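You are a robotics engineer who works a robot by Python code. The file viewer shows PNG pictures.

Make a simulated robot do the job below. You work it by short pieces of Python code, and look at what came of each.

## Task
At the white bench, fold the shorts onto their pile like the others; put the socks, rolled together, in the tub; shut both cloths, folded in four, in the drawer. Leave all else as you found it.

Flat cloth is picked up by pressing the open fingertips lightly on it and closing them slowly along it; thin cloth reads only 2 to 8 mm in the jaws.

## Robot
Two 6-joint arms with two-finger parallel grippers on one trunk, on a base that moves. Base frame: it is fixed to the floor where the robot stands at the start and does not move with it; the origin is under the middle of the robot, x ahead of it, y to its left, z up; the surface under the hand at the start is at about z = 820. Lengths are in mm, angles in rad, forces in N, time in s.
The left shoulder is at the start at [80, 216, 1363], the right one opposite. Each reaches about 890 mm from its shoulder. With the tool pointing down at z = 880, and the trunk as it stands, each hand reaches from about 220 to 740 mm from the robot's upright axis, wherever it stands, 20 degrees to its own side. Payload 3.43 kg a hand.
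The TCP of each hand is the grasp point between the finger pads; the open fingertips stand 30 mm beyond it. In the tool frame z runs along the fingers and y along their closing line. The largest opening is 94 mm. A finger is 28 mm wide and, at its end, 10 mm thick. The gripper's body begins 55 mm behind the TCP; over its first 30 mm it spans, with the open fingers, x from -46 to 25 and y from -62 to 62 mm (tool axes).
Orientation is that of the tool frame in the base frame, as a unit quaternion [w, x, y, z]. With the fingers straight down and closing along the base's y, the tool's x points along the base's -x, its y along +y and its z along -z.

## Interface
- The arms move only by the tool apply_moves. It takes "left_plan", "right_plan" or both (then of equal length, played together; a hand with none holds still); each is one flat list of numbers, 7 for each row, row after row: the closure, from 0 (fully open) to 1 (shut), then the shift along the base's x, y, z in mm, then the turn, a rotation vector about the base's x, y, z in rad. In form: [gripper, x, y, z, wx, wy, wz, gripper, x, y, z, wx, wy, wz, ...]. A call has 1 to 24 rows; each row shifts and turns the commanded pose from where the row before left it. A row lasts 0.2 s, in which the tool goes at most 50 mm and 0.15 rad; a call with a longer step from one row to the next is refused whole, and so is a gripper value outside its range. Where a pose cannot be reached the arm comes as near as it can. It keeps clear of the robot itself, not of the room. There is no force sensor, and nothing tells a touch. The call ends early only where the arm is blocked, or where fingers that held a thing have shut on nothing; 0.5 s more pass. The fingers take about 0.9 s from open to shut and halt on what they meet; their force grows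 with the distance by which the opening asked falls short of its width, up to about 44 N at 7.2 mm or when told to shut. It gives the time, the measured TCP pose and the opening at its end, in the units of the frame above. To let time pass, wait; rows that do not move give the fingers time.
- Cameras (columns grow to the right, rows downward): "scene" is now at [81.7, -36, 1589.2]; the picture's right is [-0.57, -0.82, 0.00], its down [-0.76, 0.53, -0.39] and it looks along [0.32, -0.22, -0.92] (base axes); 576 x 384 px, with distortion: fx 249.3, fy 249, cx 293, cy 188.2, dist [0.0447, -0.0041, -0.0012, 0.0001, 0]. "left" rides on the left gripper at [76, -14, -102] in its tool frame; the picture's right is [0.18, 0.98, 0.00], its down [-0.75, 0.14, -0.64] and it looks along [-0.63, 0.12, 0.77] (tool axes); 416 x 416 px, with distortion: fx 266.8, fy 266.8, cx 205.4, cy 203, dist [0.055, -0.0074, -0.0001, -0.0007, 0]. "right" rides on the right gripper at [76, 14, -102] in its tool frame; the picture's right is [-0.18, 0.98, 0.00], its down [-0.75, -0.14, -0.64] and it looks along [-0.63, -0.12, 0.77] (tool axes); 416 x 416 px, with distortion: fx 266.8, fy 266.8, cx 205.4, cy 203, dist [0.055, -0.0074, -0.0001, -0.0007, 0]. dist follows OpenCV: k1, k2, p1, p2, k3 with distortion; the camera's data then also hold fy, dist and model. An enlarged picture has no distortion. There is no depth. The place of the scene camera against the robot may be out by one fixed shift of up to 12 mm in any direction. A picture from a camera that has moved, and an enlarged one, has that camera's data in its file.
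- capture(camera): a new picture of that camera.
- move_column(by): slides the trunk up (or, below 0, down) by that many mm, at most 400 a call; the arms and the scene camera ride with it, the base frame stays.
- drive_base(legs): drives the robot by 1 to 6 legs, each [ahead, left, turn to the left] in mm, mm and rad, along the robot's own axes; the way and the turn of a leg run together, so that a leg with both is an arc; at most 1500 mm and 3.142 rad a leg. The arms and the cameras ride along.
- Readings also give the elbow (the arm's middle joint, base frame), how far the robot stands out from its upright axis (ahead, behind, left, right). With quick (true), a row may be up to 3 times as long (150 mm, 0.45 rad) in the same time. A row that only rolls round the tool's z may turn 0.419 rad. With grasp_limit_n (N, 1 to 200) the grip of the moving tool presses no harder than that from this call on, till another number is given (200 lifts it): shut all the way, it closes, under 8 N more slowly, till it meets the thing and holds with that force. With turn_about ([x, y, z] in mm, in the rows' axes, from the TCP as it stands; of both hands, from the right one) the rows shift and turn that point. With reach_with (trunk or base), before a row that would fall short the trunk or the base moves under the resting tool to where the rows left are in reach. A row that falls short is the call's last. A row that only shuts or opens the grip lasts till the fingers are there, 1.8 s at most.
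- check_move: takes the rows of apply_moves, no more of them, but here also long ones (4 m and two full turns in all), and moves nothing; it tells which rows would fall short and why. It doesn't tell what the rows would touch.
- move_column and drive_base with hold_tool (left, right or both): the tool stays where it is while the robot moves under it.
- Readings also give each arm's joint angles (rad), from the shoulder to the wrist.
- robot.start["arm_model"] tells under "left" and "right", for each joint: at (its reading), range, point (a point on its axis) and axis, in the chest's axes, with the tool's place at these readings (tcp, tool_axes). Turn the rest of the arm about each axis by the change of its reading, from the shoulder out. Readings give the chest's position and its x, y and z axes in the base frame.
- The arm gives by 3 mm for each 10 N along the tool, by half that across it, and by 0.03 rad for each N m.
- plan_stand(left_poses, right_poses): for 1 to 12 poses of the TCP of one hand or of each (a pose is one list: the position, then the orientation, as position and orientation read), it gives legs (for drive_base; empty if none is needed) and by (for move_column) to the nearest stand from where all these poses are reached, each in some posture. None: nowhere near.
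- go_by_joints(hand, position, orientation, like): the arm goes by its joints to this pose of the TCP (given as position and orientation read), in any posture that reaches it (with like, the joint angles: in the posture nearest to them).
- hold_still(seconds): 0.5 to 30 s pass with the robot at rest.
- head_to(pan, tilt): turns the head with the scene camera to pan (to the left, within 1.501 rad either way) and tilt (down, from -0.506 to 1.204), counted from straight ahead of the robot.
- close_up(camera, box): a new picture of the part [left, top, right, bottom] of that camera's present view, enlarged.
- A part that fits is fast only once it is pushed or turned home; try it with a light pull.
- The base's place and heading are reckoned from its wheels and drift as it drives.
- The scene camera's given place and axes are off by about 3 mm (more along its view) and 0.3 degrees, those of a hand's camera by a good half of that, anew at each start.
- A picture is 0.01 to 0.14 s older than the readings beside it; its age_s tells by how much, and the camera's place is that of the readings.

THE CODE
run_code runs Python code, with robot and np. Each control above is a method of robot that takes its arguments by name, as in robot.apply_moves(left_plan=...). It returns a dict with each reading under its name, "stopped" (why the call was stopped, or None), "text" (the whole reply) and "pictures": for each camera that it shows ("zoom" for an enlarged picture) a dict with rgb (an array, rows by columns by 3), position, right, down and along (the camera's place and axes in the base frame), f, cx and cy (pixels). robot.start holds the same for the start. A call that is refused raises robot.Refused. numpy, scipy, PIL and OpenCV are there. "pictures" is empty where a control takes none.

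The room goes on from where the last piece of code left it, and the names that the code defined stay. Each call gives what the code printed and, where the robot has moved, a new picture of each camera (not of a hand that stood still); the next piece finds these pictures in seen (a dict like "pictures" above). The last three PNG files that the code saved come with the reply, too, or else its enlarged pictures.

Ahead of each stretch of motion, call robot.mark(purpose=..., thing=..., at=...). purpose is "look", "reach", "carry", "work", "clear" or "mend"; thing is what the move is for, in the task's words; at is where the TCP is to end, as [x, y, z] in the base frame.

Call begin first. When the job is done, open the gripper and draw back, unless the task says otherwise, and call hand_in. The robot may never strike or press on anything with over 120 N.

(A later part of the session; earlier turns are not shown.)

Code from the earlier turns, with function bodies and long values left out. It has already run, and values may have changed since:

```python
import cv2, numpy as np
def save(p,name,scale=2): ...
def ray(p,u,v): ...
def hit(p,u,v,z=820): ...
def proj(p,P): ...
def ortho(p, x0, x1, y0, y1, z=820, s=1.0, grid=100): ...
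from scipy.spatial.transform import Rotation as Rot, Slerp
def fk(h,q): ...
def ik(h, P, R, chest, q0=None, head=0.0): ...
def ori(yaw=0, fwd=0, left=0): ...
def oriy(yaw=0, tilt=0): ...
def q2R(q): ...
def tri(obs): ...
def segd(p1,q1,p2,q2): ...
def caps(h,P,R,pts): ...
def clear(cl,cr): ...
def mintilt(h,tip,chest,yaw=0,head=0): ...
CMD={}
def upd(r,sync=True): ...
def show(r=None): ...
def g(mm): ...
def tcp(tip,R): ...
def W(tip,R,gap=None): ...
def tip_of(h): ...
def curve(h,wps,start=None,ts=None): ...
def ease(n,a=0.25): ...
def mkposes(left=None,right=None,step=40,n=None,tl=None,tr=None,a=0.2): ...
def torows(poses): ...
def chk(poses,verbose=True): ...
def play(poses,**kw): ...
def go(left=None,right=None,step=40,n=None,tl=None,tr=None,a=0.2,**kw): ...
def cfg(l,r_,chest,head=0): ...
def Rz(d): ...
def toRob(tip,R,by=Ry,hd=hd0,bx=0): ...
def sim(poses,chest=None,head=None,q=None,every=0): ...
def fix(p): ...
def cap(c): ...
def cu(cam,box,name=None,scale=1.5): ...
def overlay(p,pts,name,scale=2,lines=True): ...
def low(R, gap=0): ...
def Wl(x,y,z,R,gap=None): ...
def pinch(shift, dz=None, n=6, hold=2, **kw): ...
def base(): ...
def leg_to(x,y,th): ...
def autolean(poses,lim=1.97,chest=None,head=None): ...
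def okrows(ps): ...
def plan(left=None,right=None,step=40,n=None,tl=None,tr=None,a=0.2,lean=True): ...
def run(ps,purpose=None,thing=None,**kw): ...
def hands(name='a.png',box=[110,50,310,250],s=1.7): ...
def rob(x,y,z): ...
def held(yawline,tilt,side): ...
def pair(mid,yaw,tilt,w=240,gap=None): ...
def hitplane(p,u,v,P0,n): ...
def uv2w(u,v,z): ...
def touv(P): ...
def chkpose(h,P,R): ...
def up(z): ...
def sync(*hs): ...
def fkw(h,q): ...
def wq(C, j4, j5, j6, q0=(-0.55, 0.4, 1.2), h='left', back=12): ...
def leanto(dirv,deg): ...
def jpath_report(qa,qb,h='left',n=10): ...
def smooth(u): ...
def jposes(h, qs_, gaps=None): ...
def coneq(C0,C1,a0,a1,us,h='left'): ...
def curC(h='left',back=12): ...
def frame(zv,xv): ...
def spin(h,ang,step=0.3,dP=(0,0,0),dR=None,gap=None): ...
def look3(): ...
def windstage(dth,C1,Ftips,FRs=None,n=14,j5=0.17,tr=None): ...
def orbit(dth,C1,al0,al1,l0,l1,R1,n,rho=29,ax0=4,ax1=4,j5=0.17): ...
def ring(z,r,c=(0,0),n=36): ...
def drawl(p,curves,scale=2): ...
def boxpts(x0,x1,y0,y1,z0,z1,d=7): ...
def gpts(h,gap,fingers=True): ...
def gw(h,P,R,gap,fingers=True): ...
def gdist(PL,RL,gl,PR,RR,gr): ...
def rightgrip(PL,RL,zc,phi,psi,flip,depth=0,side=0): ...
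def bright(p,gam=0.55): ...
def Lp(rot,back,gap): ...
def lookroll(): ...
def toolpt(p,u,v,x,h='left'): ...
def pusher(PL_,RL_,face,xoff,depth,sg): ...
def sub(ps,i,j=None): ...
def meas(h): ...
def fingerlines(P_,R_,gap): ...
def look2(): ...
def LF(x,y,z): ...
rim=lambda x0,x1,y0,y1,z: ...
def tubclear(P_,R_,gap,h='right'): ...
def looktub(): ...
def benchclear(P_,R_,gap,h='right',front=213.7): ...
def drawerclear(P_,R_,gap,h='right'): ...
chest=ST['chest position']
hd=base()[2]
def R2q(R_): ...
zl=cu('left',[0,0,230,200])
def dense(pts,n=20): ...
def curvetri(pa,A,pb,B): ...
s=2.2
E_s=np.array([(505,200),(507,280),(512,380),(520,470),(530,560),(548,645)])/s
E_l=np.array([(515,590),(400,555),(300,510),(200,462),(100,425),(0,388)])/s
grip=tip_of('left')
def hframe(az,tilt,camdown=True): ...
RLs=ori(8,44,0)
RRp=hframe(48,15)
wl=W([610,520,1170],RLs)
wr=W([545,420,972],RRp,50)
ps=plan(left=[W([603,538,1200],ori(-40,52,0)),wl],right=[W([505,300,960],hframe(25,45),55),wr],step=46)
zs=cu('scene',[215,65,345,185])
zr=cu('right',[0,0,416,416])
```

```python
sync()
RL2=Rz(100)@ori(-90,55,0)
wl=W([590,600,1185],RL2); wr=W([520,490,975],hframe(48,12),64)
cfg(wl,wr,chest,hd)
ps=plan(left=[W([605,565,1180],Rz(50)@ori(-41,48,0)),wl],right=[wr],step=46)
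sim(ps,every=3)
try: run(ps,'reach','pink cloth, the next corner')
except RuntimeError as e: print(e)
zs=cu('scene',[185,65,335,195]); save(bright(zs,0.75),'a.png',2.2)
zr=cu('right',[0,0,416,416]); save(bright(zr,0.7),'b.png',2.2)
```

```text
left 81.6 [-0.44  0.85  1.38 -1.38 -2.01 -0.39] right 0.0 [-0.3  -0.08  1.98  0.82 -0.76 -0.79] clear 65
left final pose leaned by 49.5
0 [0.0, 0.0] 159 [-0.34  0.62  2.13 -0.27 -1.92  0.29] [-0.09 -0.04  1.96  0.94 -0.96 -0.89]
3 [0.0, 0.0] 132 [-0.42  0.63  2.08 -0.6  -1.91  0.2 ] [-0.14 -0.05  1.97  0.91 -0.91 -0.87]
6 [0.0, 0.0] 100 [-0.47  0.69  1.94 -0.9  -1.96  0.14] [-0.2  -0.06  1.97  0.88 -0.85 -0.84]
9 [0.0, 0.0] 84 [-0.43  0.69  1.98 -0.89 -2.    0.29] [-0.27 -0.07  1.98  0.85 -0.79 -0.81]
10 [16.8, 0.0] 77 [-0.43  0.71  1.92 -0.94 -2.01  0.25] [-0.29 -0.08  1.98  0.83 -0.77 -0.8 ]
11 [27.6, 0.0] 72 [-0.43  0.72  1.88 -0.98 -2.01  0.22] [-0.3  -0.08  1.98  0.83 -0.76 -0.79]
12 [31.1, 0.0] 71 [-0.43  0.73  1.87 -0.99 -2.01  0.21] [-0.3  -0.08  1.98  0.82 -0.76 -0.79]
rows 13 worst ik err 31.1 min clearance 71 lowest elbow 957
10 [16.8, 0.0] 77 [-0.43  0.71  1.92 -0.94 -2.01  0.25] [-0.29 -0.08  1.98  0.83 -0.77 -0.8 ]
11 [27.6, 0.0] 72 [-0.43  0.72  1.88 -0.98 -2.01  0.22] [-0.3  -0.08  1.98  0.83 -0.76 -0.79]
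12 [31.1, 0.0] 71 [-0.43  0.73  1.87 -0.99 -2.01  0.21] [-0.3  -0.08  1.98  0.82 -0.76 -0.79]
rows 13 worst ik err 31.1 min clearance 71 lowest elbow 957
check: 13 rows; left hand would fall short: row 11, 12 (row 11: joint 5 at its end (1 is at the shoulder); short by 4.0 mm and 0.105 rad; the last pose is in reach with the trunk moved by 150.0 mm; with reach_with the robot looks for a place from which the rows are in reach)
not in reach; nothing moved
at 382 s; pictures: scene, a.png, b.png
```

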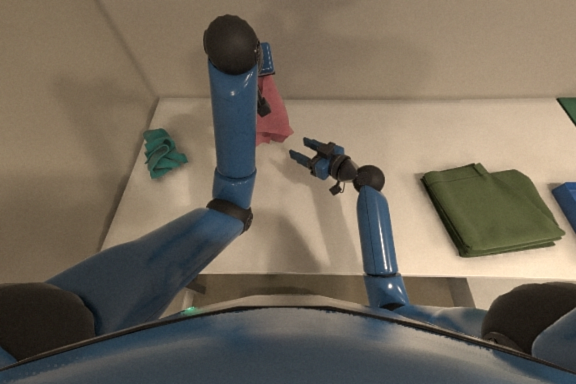

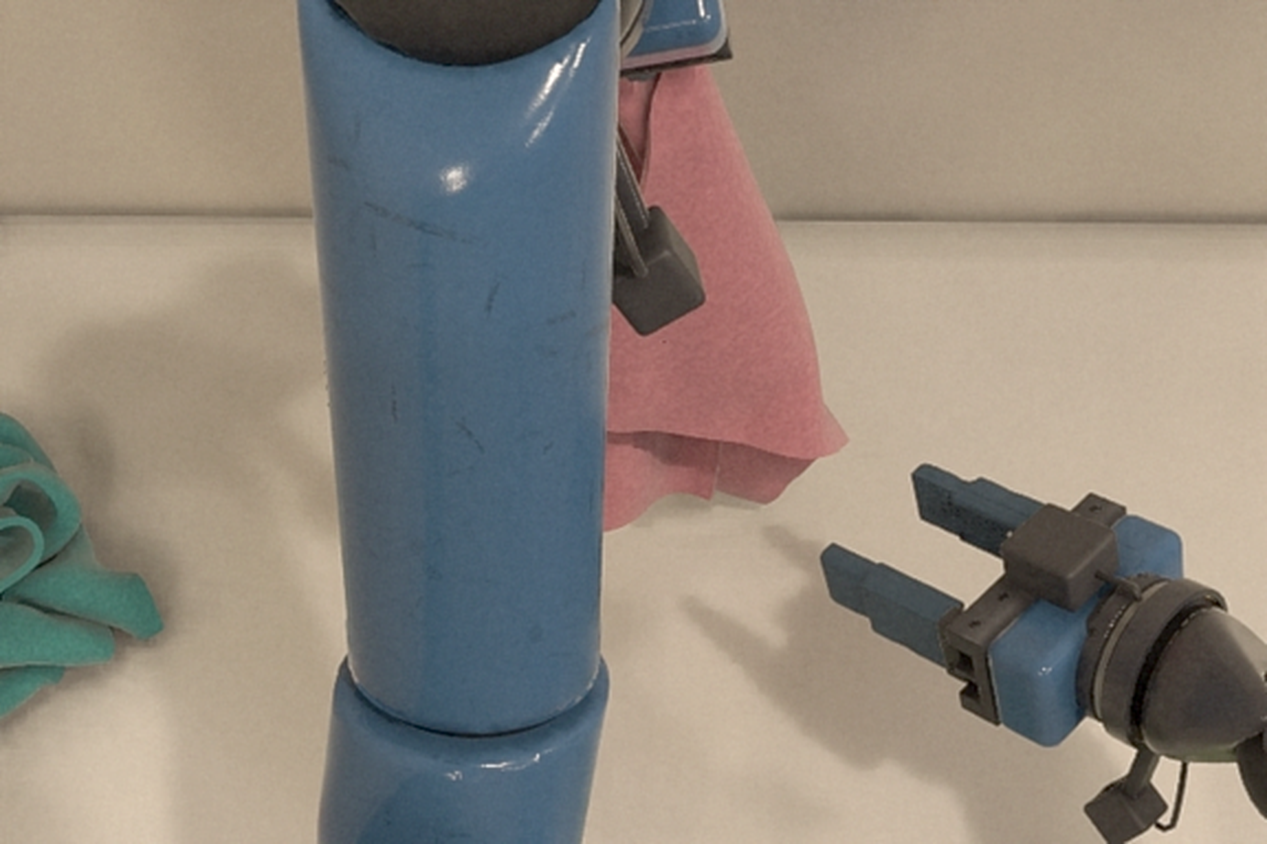

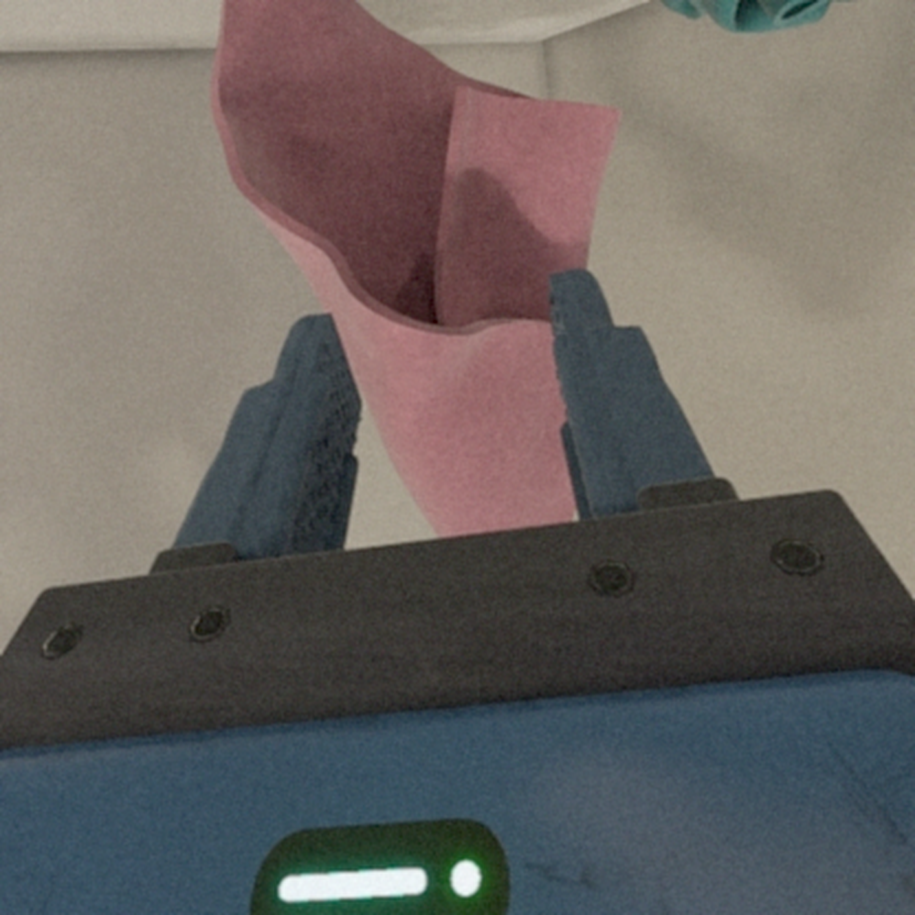

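```python
zs=cu('scene',[235,95,315,160]); save(bright(zs,0.75),'a.png',2.2)
zr=cu('right',[60,0,320,200]); save(bright(zr,0.7),'b.png',2.2)
zl=cu('left',[100,0,330,180]); save(bright(zl,0.7),'c.png',2.2)
```

```text
at 385 s; pictures: a.png, b.png, c.png
```

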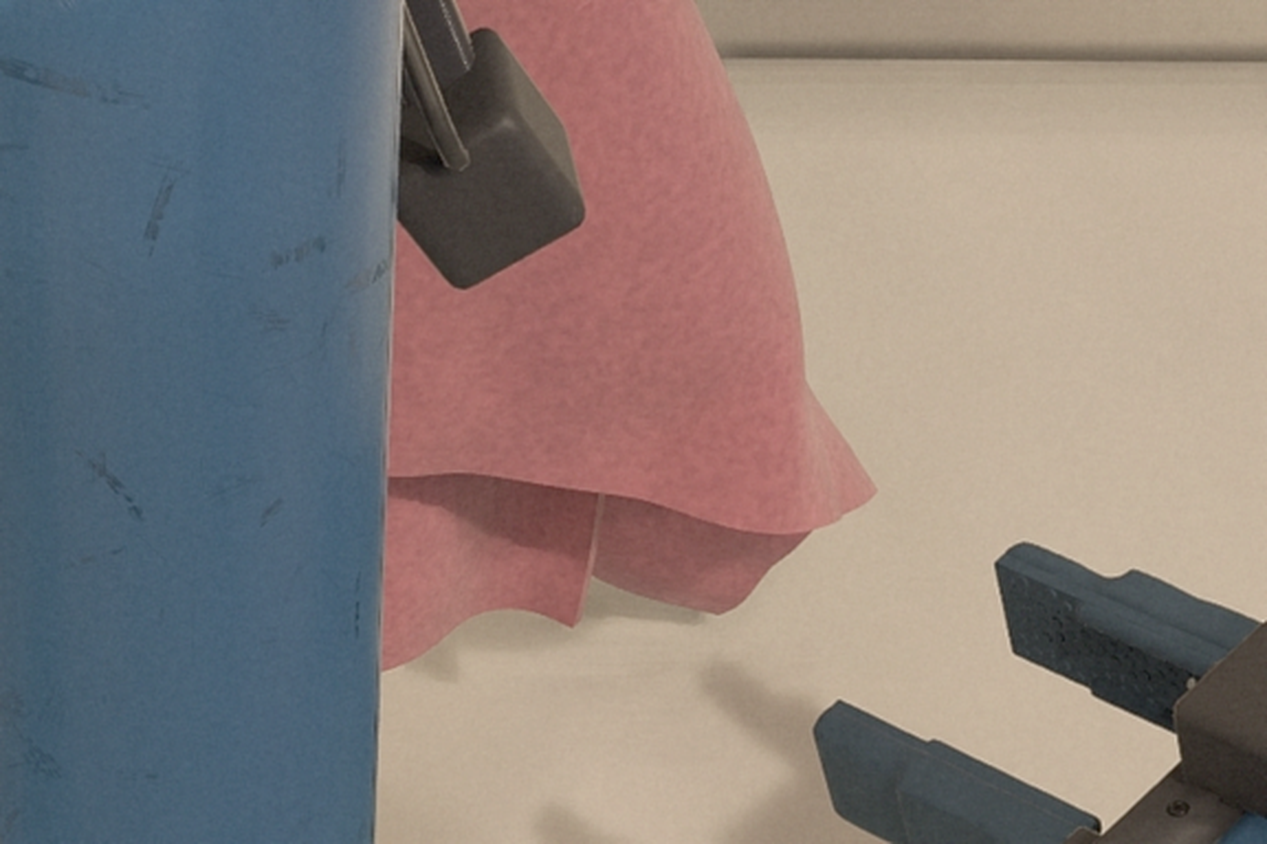

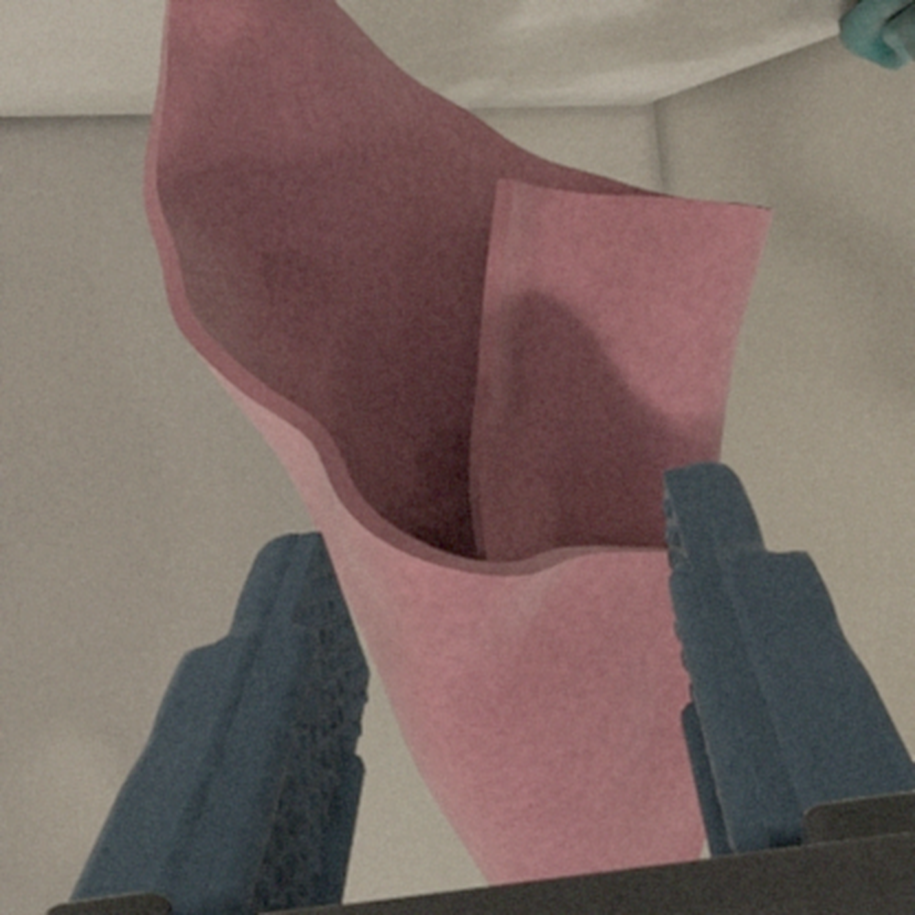

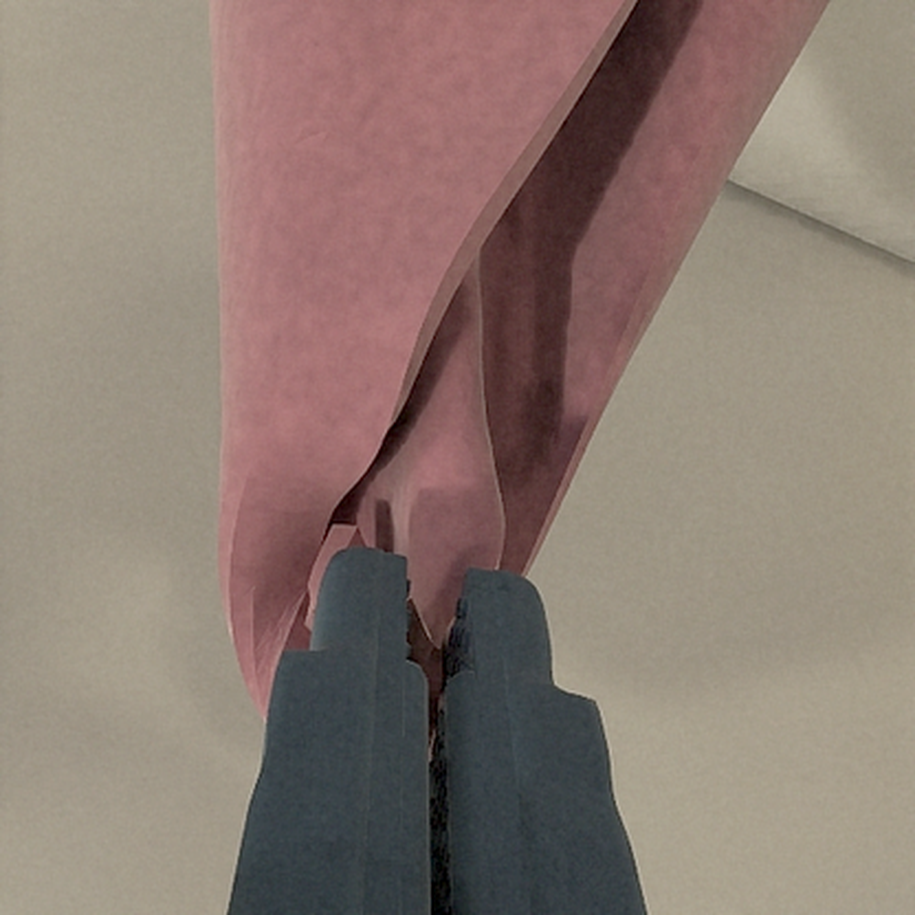

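```python
s=2.2
print('D',tri([(zs,575/s,626/s),(zr,505/s,182/s)]))
H_r=np.array([(668,552),(580,552),(500,570),(400,545),(345,495),(315,435),(240,385),(180,315),(150,200),(160,80)])/s
H_s=np.array([(388,477),(460,472),(600,492),(700,520),(780,533),(830,523),(876,489)])/s
for t in curvetri(zs,H_s,zr,H_r): print('hem',t[0].round(),np.round(t[1][0],1))
D_s=np.array([(383,672),(440,640),(500,610),(575,626)])/s; D_r=np.array([(770,210),(700,200),(600,193),(505,182)])/s
for t in curvetri(zs,D_s,zr,D_r): print('Dflap',t[0].round(),np.round(t[1][0],1))
E_s=np.array([(602,495),(575,626)])/s; E_r=np.array([(505,182),(485,300),(472,450),(480,555)])/s
for t in curvetri(zs,E_s,zr,E_r): print('Dedge',t[0].round(),np.round(t[1][0],1))
print(tip_of('left'),hit(zs,720/s,613/s,830),hit(zs,720/s,613/s,860))
```

```text
D (array([611.91586735, 504.97090046, 905.85153672]), [0.5926398599863109, 0.5926398599864211])
hem [589. 533. 996.] 10.0
hem [585. 520. 995.] 4.4
hem [580. 492. 989.] 0.0
hem [578. 469. 983.] 0.1
hem [576. 451. 980.] 0.0
hem [584. 440. 975.] 0.1
hem [642. 430. 921.] 0.7
Dflap [587. 550. 918.] 0.1
Dflap [601. 538. 913.] 0.0
Dflap [615. 524. 908.] 0.0
Dflap [611. 505. 906.] 0.2
Dedge [622. 496. 942.] 0.0
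Dedge [612. 505. 906.] 0.6
[ 609.70274537  519.65023339 1170.29085934] [679.46167786 472.88268624 830.        ] [654.12859811 471.20272196 860.        ]
at 385 s; pictures: none, as the robot has not moved
```

```python
sync('right')
RD=hframe(55,16); D=np.array([612,505,906.])
fw=RD[:,2].copy(); lat=np.array([-np.sin(np.radians(55)),np.cos(np.radians(55)),0])
tipD=D+np.array([np.cos(np.radians(55)),np.sin(np.radians(55)),0])*23-lat*1+up(11)
print(tipD)
ps=plan(right=[W(tipD-fw*55+up(-8),RD,46),W(tipD,RD,46)],step=22,lean=False)
print([round(gw('right',p_[0],p_[1],46)[:,2].min()) for p_ in ps['right']])
try: run(ps,'reach','pink cloth, the next corner')
except RuntimeError as e: print(e)
zs=cu('scene',[235,95,315,160]); save(bright(zs,0.75),'a.png',1.6)
zr=cu('right',[60,0,340,280]); save(bright(zr,0.7),'b.png',2.2)
```

```text
[626.01141008 523.26692058 917.        ]
[899, 887, 876, 866, 860, 856, 852, 851, 851]
rows 9 worst ik err 0 min clearance 157 lowest elbow 958
check: 9 rows; every row is in reach
t 387.4 stopped None base [-21.3, 443.8, -0.006] chest z 1320.9
  left [ 588.3  521.  1190.5] tip [ 610.   520.7 1169.8] err [ 0.3  1.  -0.5] rot err 0.0 gap 6.5 q [-0.33  0.64  0.    2.11 -0.25 -1.96  0.29]
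  right [608.8 499.5 925.4] tip [625.3 523.2 917.2] err [-0.7 -0.1  0.1] rot err 0.007 gap 44.5 q [-0.26  0.26  0.    1.42  1.05 -0.8  -1.12]
at 388 s; pictures: scene, right, a.png, b.png
```

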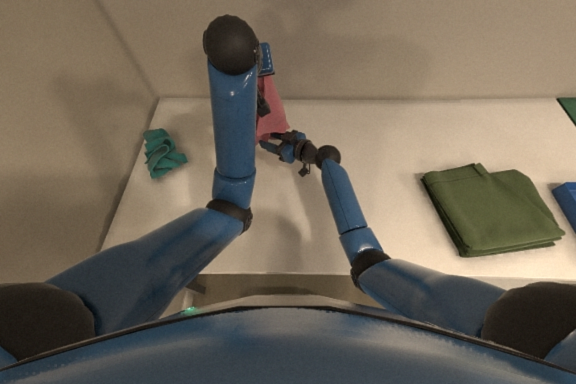

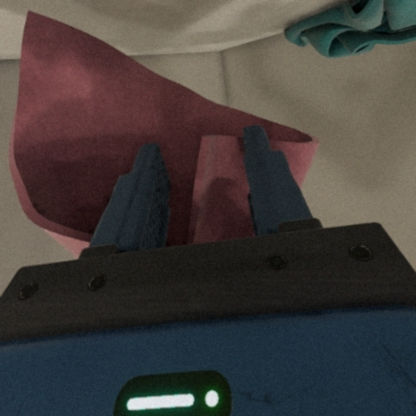

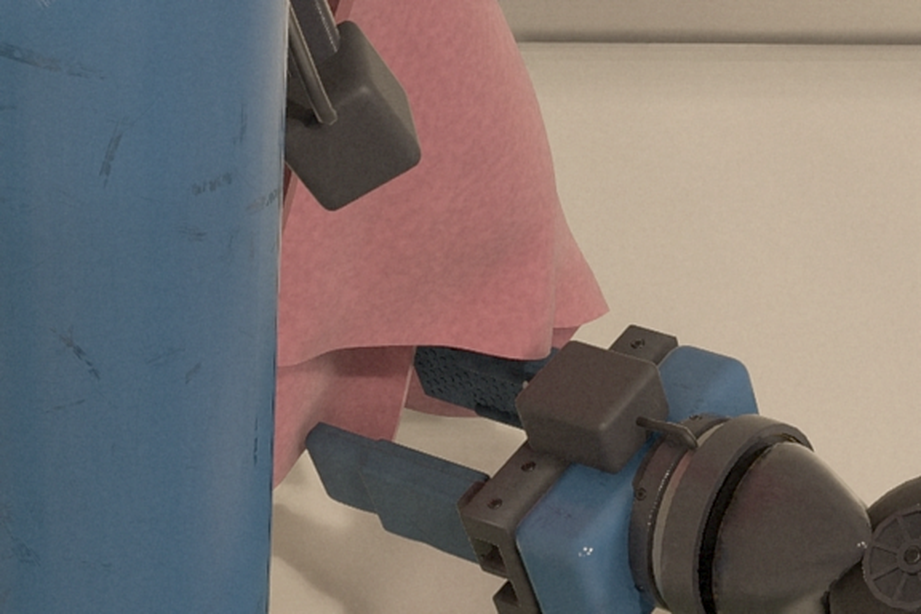

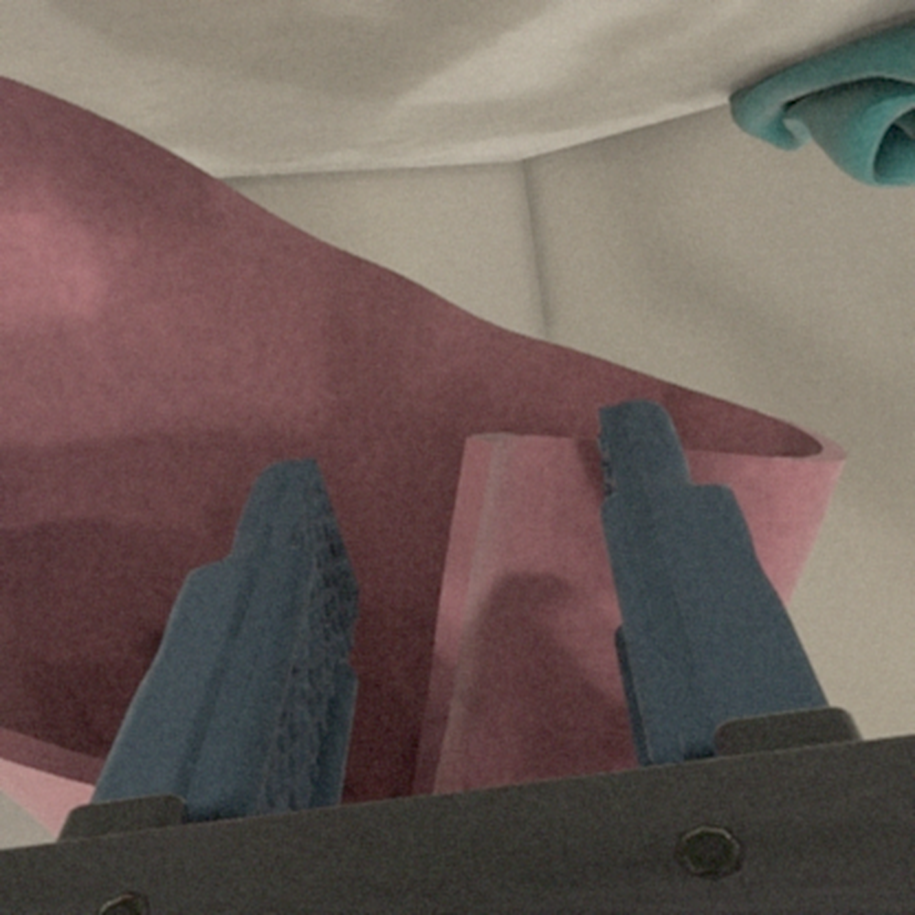

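```python
zs=cu('scene',[248,122,290,156]); save(bright(zs,0.75),'a.png',2.2)
zr=cu('right',[150,110,290,250]); save(bright(zr,0.7),'b.png',2.2)
```

```text
at 391 s; pictures: a.png, b.png
```

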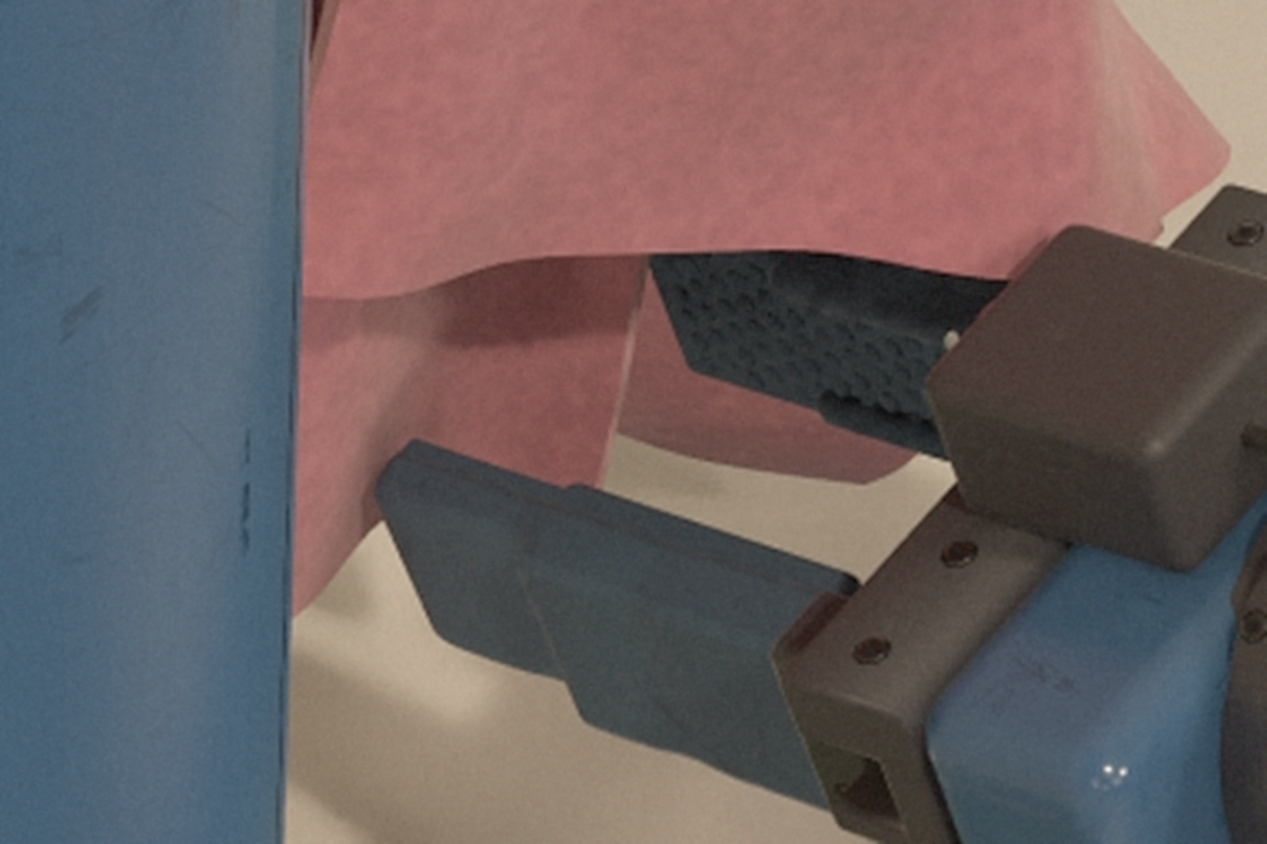

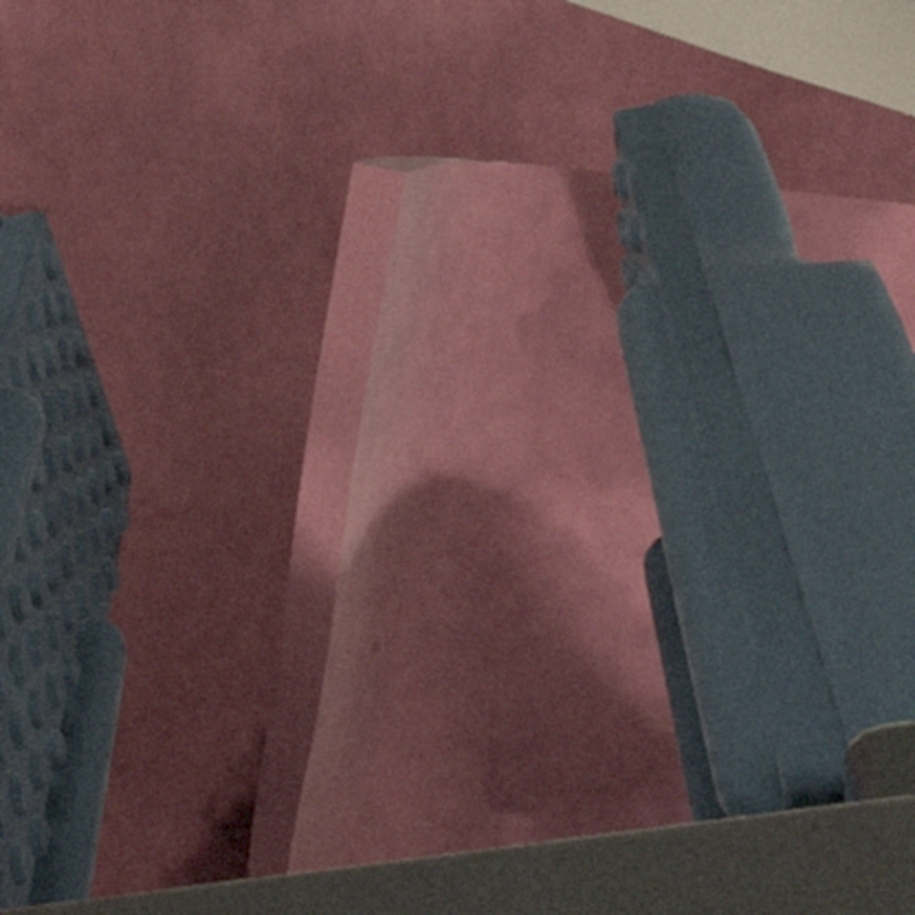

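```python
Pr,Rr=meas('right')
E_r=np.array([(380,165),(350,350),(322,570),(290,750),(268,870)])/s
E_s=np.array([(660,200),(645,260),(622,380),(600,485),(585,560)])/s
for t in curvetri(zr,E_r,zs,E_s): print(((t[0]-Pr)@Rr).round(1),np.round(t[1][0],1))
```

```text
[16.7  5.  22.2] 0.1
[ 3.6  0.1 17.6] 0.1
[-13.   -5.4  11.2] 0.1
[-28.1 -11.3   5.9] 0.1
[-34.  -11.7  -0.2] 3.3
at 391 s; pictures: none, as the robot has not moved
```

```python
P0,R0r=CMD['right']
ps={'right':[(P0+R0r@np.array([2*f,-1*f,10*f]),R0r,g(x)) for f,x in((0.1,36),(0.4,26),(0.8,16),(1,6),(1,0),(1,0),(1,0))]}
try: play(ps); show()
except RuntimeError as e: print(e)
zs=cu('scene',[235,95,315,160]); save(bright(zs,0.75),'a.png',1.6)
zr=cu('right',[60,0,340,280]); save(bright(zr,0.7),'b.png',2.2)
```

```text
t 393.7 stopped None base [-21.3, 443.8, -0.006] chest z 1320.9
  left [ 588.2  520.9 1190.5] tip [ 609.9  520.6 1169.8] err [ 0.2  0.9 -0.5] rot err 0.0 gap 6.5 q [-0.33  0.64  0.    2.11 -0.25 -1.96  0.29]
  right [615.6 506.7 921.3] tip [632.1 530.4 913. ] err [0.1 0.2 0.7] rot err 0.005 gap 2.7 q [-0.27  0.29  0.    1.37  1.06 -0.78 -1.13]
at 394 s; pictures: scene, right, a.png, b.png
```

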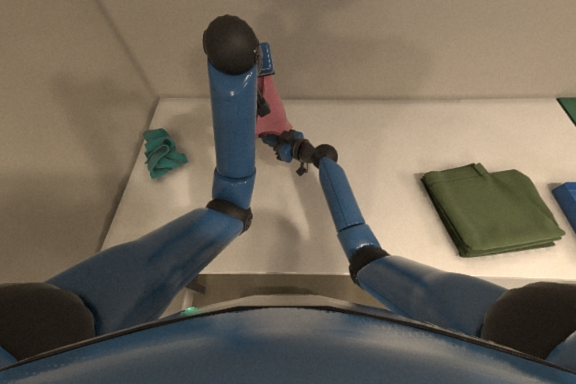

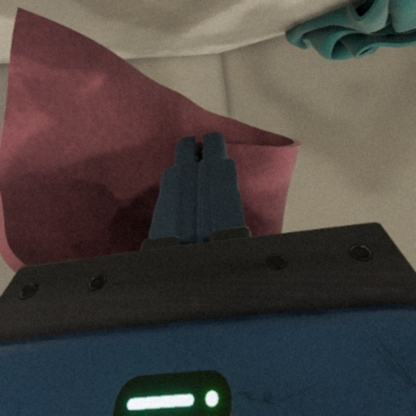

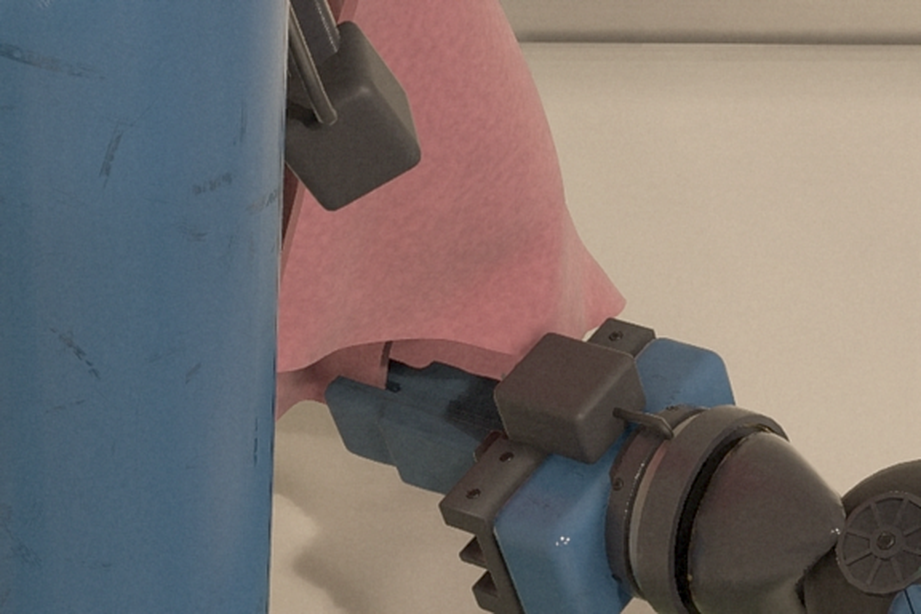

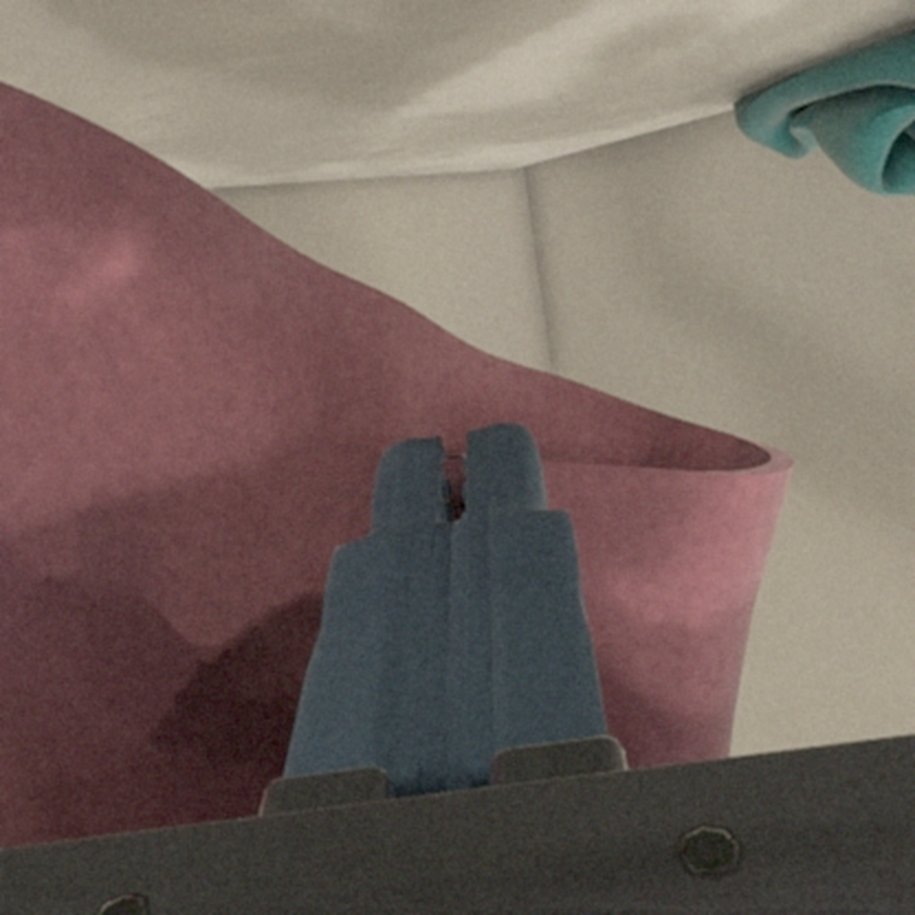

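```python
sync()
Ls=[W([625,515,1165],ori(-25,46)),W([618,535,1150],ori(-62,46)),W([600,572,1125],ori(-90,44))]
RF=ori(90,44,0)
RF=Rot.from_rotvec(RF[:,1]*np.radians(0)).as_matrix()@RF
sl=Slerp([0,1],Rot.from_matrix([CMD['right'][1],RF]))
Rs=[W([530,522,942],sl(0.1).as_matrix()),W([510,385,1000],sl(0.5).as_matrix()),W([600,322,1125],RF)]
ps=plan(left=Ls,right=Rs,tl=[0.27,0.62,1],tr=[0.27,0.62,1],step=38)
d=[np.linalg.norm((a_[0]+30*a_[1][:,2])-(b_[0]+30*b_[1][:,2])) for a_,b_ in zip(ps['left'],ps['right'])]; print(np.round(d))
print([round(gw('right',p_[0],p_[1],3)[:,2].min()) for p_ in ps['right']])
sim(ps,every=3); chk(ps)
```

```text
[257. 254. 250. 248. 247. 243. 235. 229. 228. 232. 237. 238. 237. 236.
 236. 240. 245. 249. 250.]
[848, 851, 857, 865, 876, 887, 905, 924, 944, 966, 981, 997, 1015, 1037, 1061, 1084, 1102, 1113, 1117]
0 [0.0, 0.0] 179 [-0.33  0.64  2.11 -0.25 -1.96  0.27] [-0.27  0.28  1.39  1.05 -0.79 -1.12]
3 [0.0, 0.0] 125 [-0.34  0.65  2.07 -0.26 -1.93 -0.  ] [-0.32  0.12  1.69  0.86 -0.84 -0.94]
6 [0.0, 0.0] 87 [-0.34  0.65  2.05 -0.26 -1.92 -0.4 ] [-0.35  0.03  1.95  0.6  -1.   -0.8 ]
9 [0.0, 0.0] 134 [-0.31  0.62  2.08 -0.24 -1.91 -0.78] [-0.2   0.02  2.2   0.45 -1.37 -0.93]
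12 [0.0, 0.0] 138 [-0.28  0.58  2.11 -0.21 -1.91 -1.09] [-0.18  0.15  2.32  0.23 -1.69 -1.08]
15 [0.0, 0.0] 150 [-0.23  0.54  2.15 -0.18 -1.92 -1.36] [-0.23  0.41  2.24 -0.06 -1.9  -1.33]
18 [0.0, 0.0] 160 [-0.21  0.52  2.17 -0.16 -1.93 -1.47] [-0.26  0.53  2.15 -0.18 -1.92 -1.45]
rows 19 worst ik err 0 min clearance 87 lowest elbow 959
check: 19 rows; every row is in reach
at 395 s; pictures: scene
```

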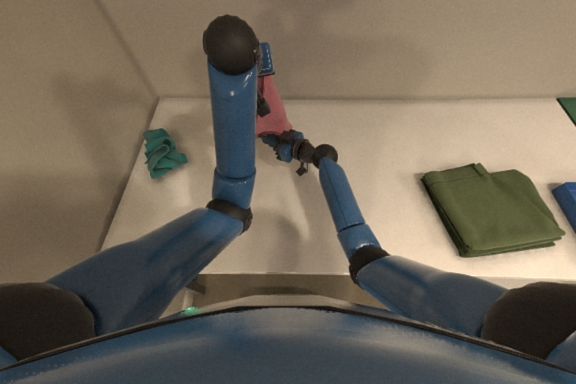

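```python
robot.mark(purpose='work',thing='pink cloth: spread it between both hands',at=[580,322,1147])
try: play(ps); show()
except RuntimeError as e: print(e)
zs=cu('scene',[200,50,380,180]); save(bright(zs,0.75),'a.png',2)
a_=cap('left'); b_=cap('right'); save(np.concatenate([bright(a_,0.7)['rgb'],bright(b_,0.7)['rgb']],1),'b.png',1.6)
```

```text
t 398.9 stopped None base [-21.3, 443.8, -0.006] chest z 1320.9
  left [ 579.3  570.6 1146.4] tip [ 600.2  570.3 1124.9] err [ 0.1 -1.4 -0.2] rot err 0.01 gap 6.5 q [-0.22  0.52  0.    2.17 -0.15 -1.92 -1.47]
  right [ 578.2  322.8 1146.6] tip [ 599.   322.9 1125. ] err [-1.   0.8  0. ] rot err 0.005 gap 2.5 q [-0.26  0.53  0.    2.15 -0.18 -1.92 -1.45]
at 400 s; pictures: scene, right, left, a.png, b.png
```

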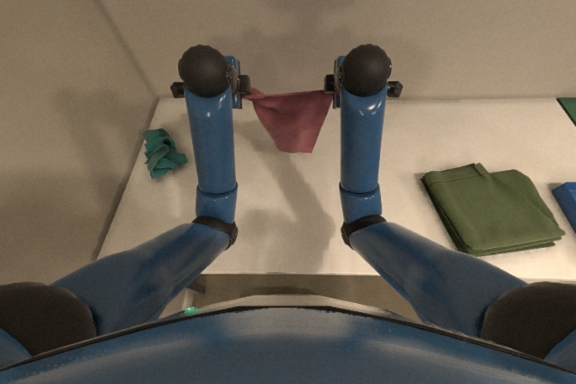

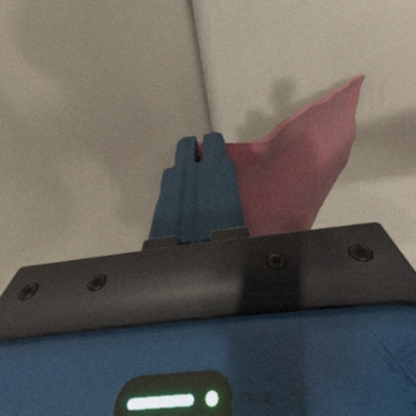

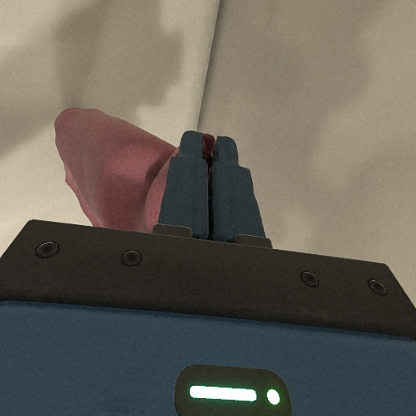

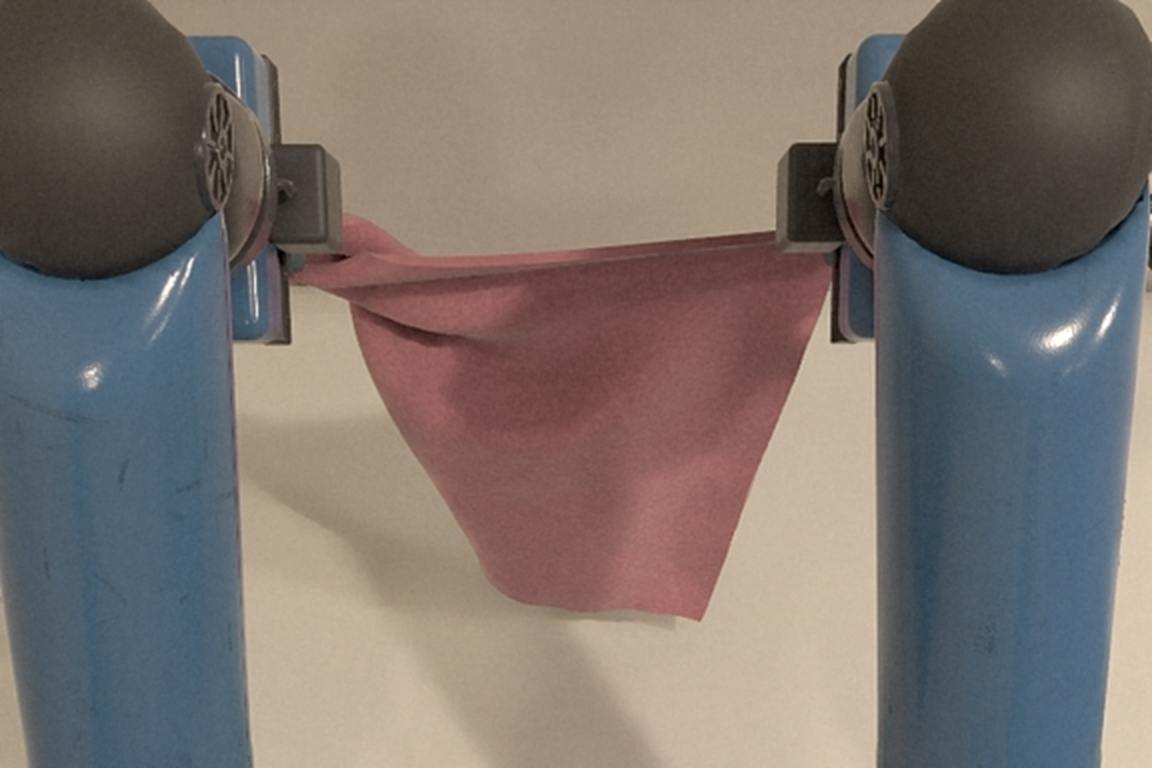

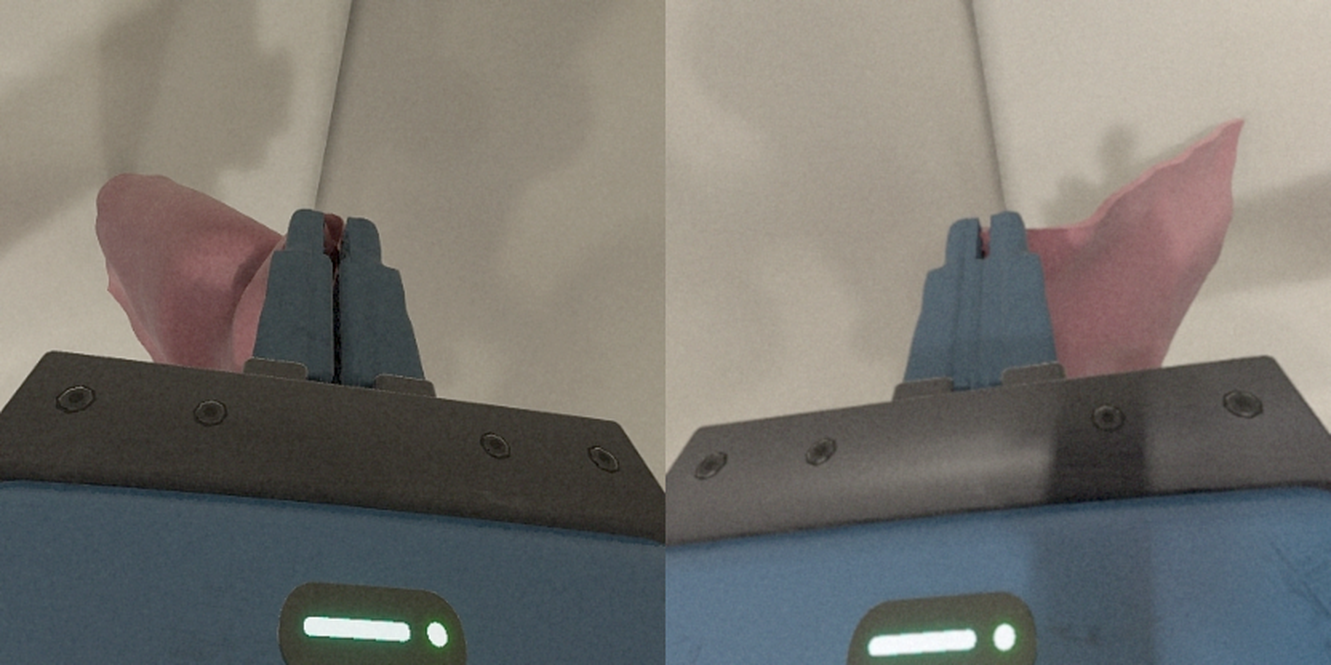

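```python
z1=cu('scene',[236,78,290,118]); save(bright(z1,0.65),'a.png',2)
z2=cu('left',[40,90,260,250]); save(bright(z2,0.65),'b.png',2.2)
z3=cu('right',[180,50,400,250]); save(bright(z3,0.65),'c.png',2.2)
```

```text
at 401 s; pictures: a.png, b.png, c.png
```

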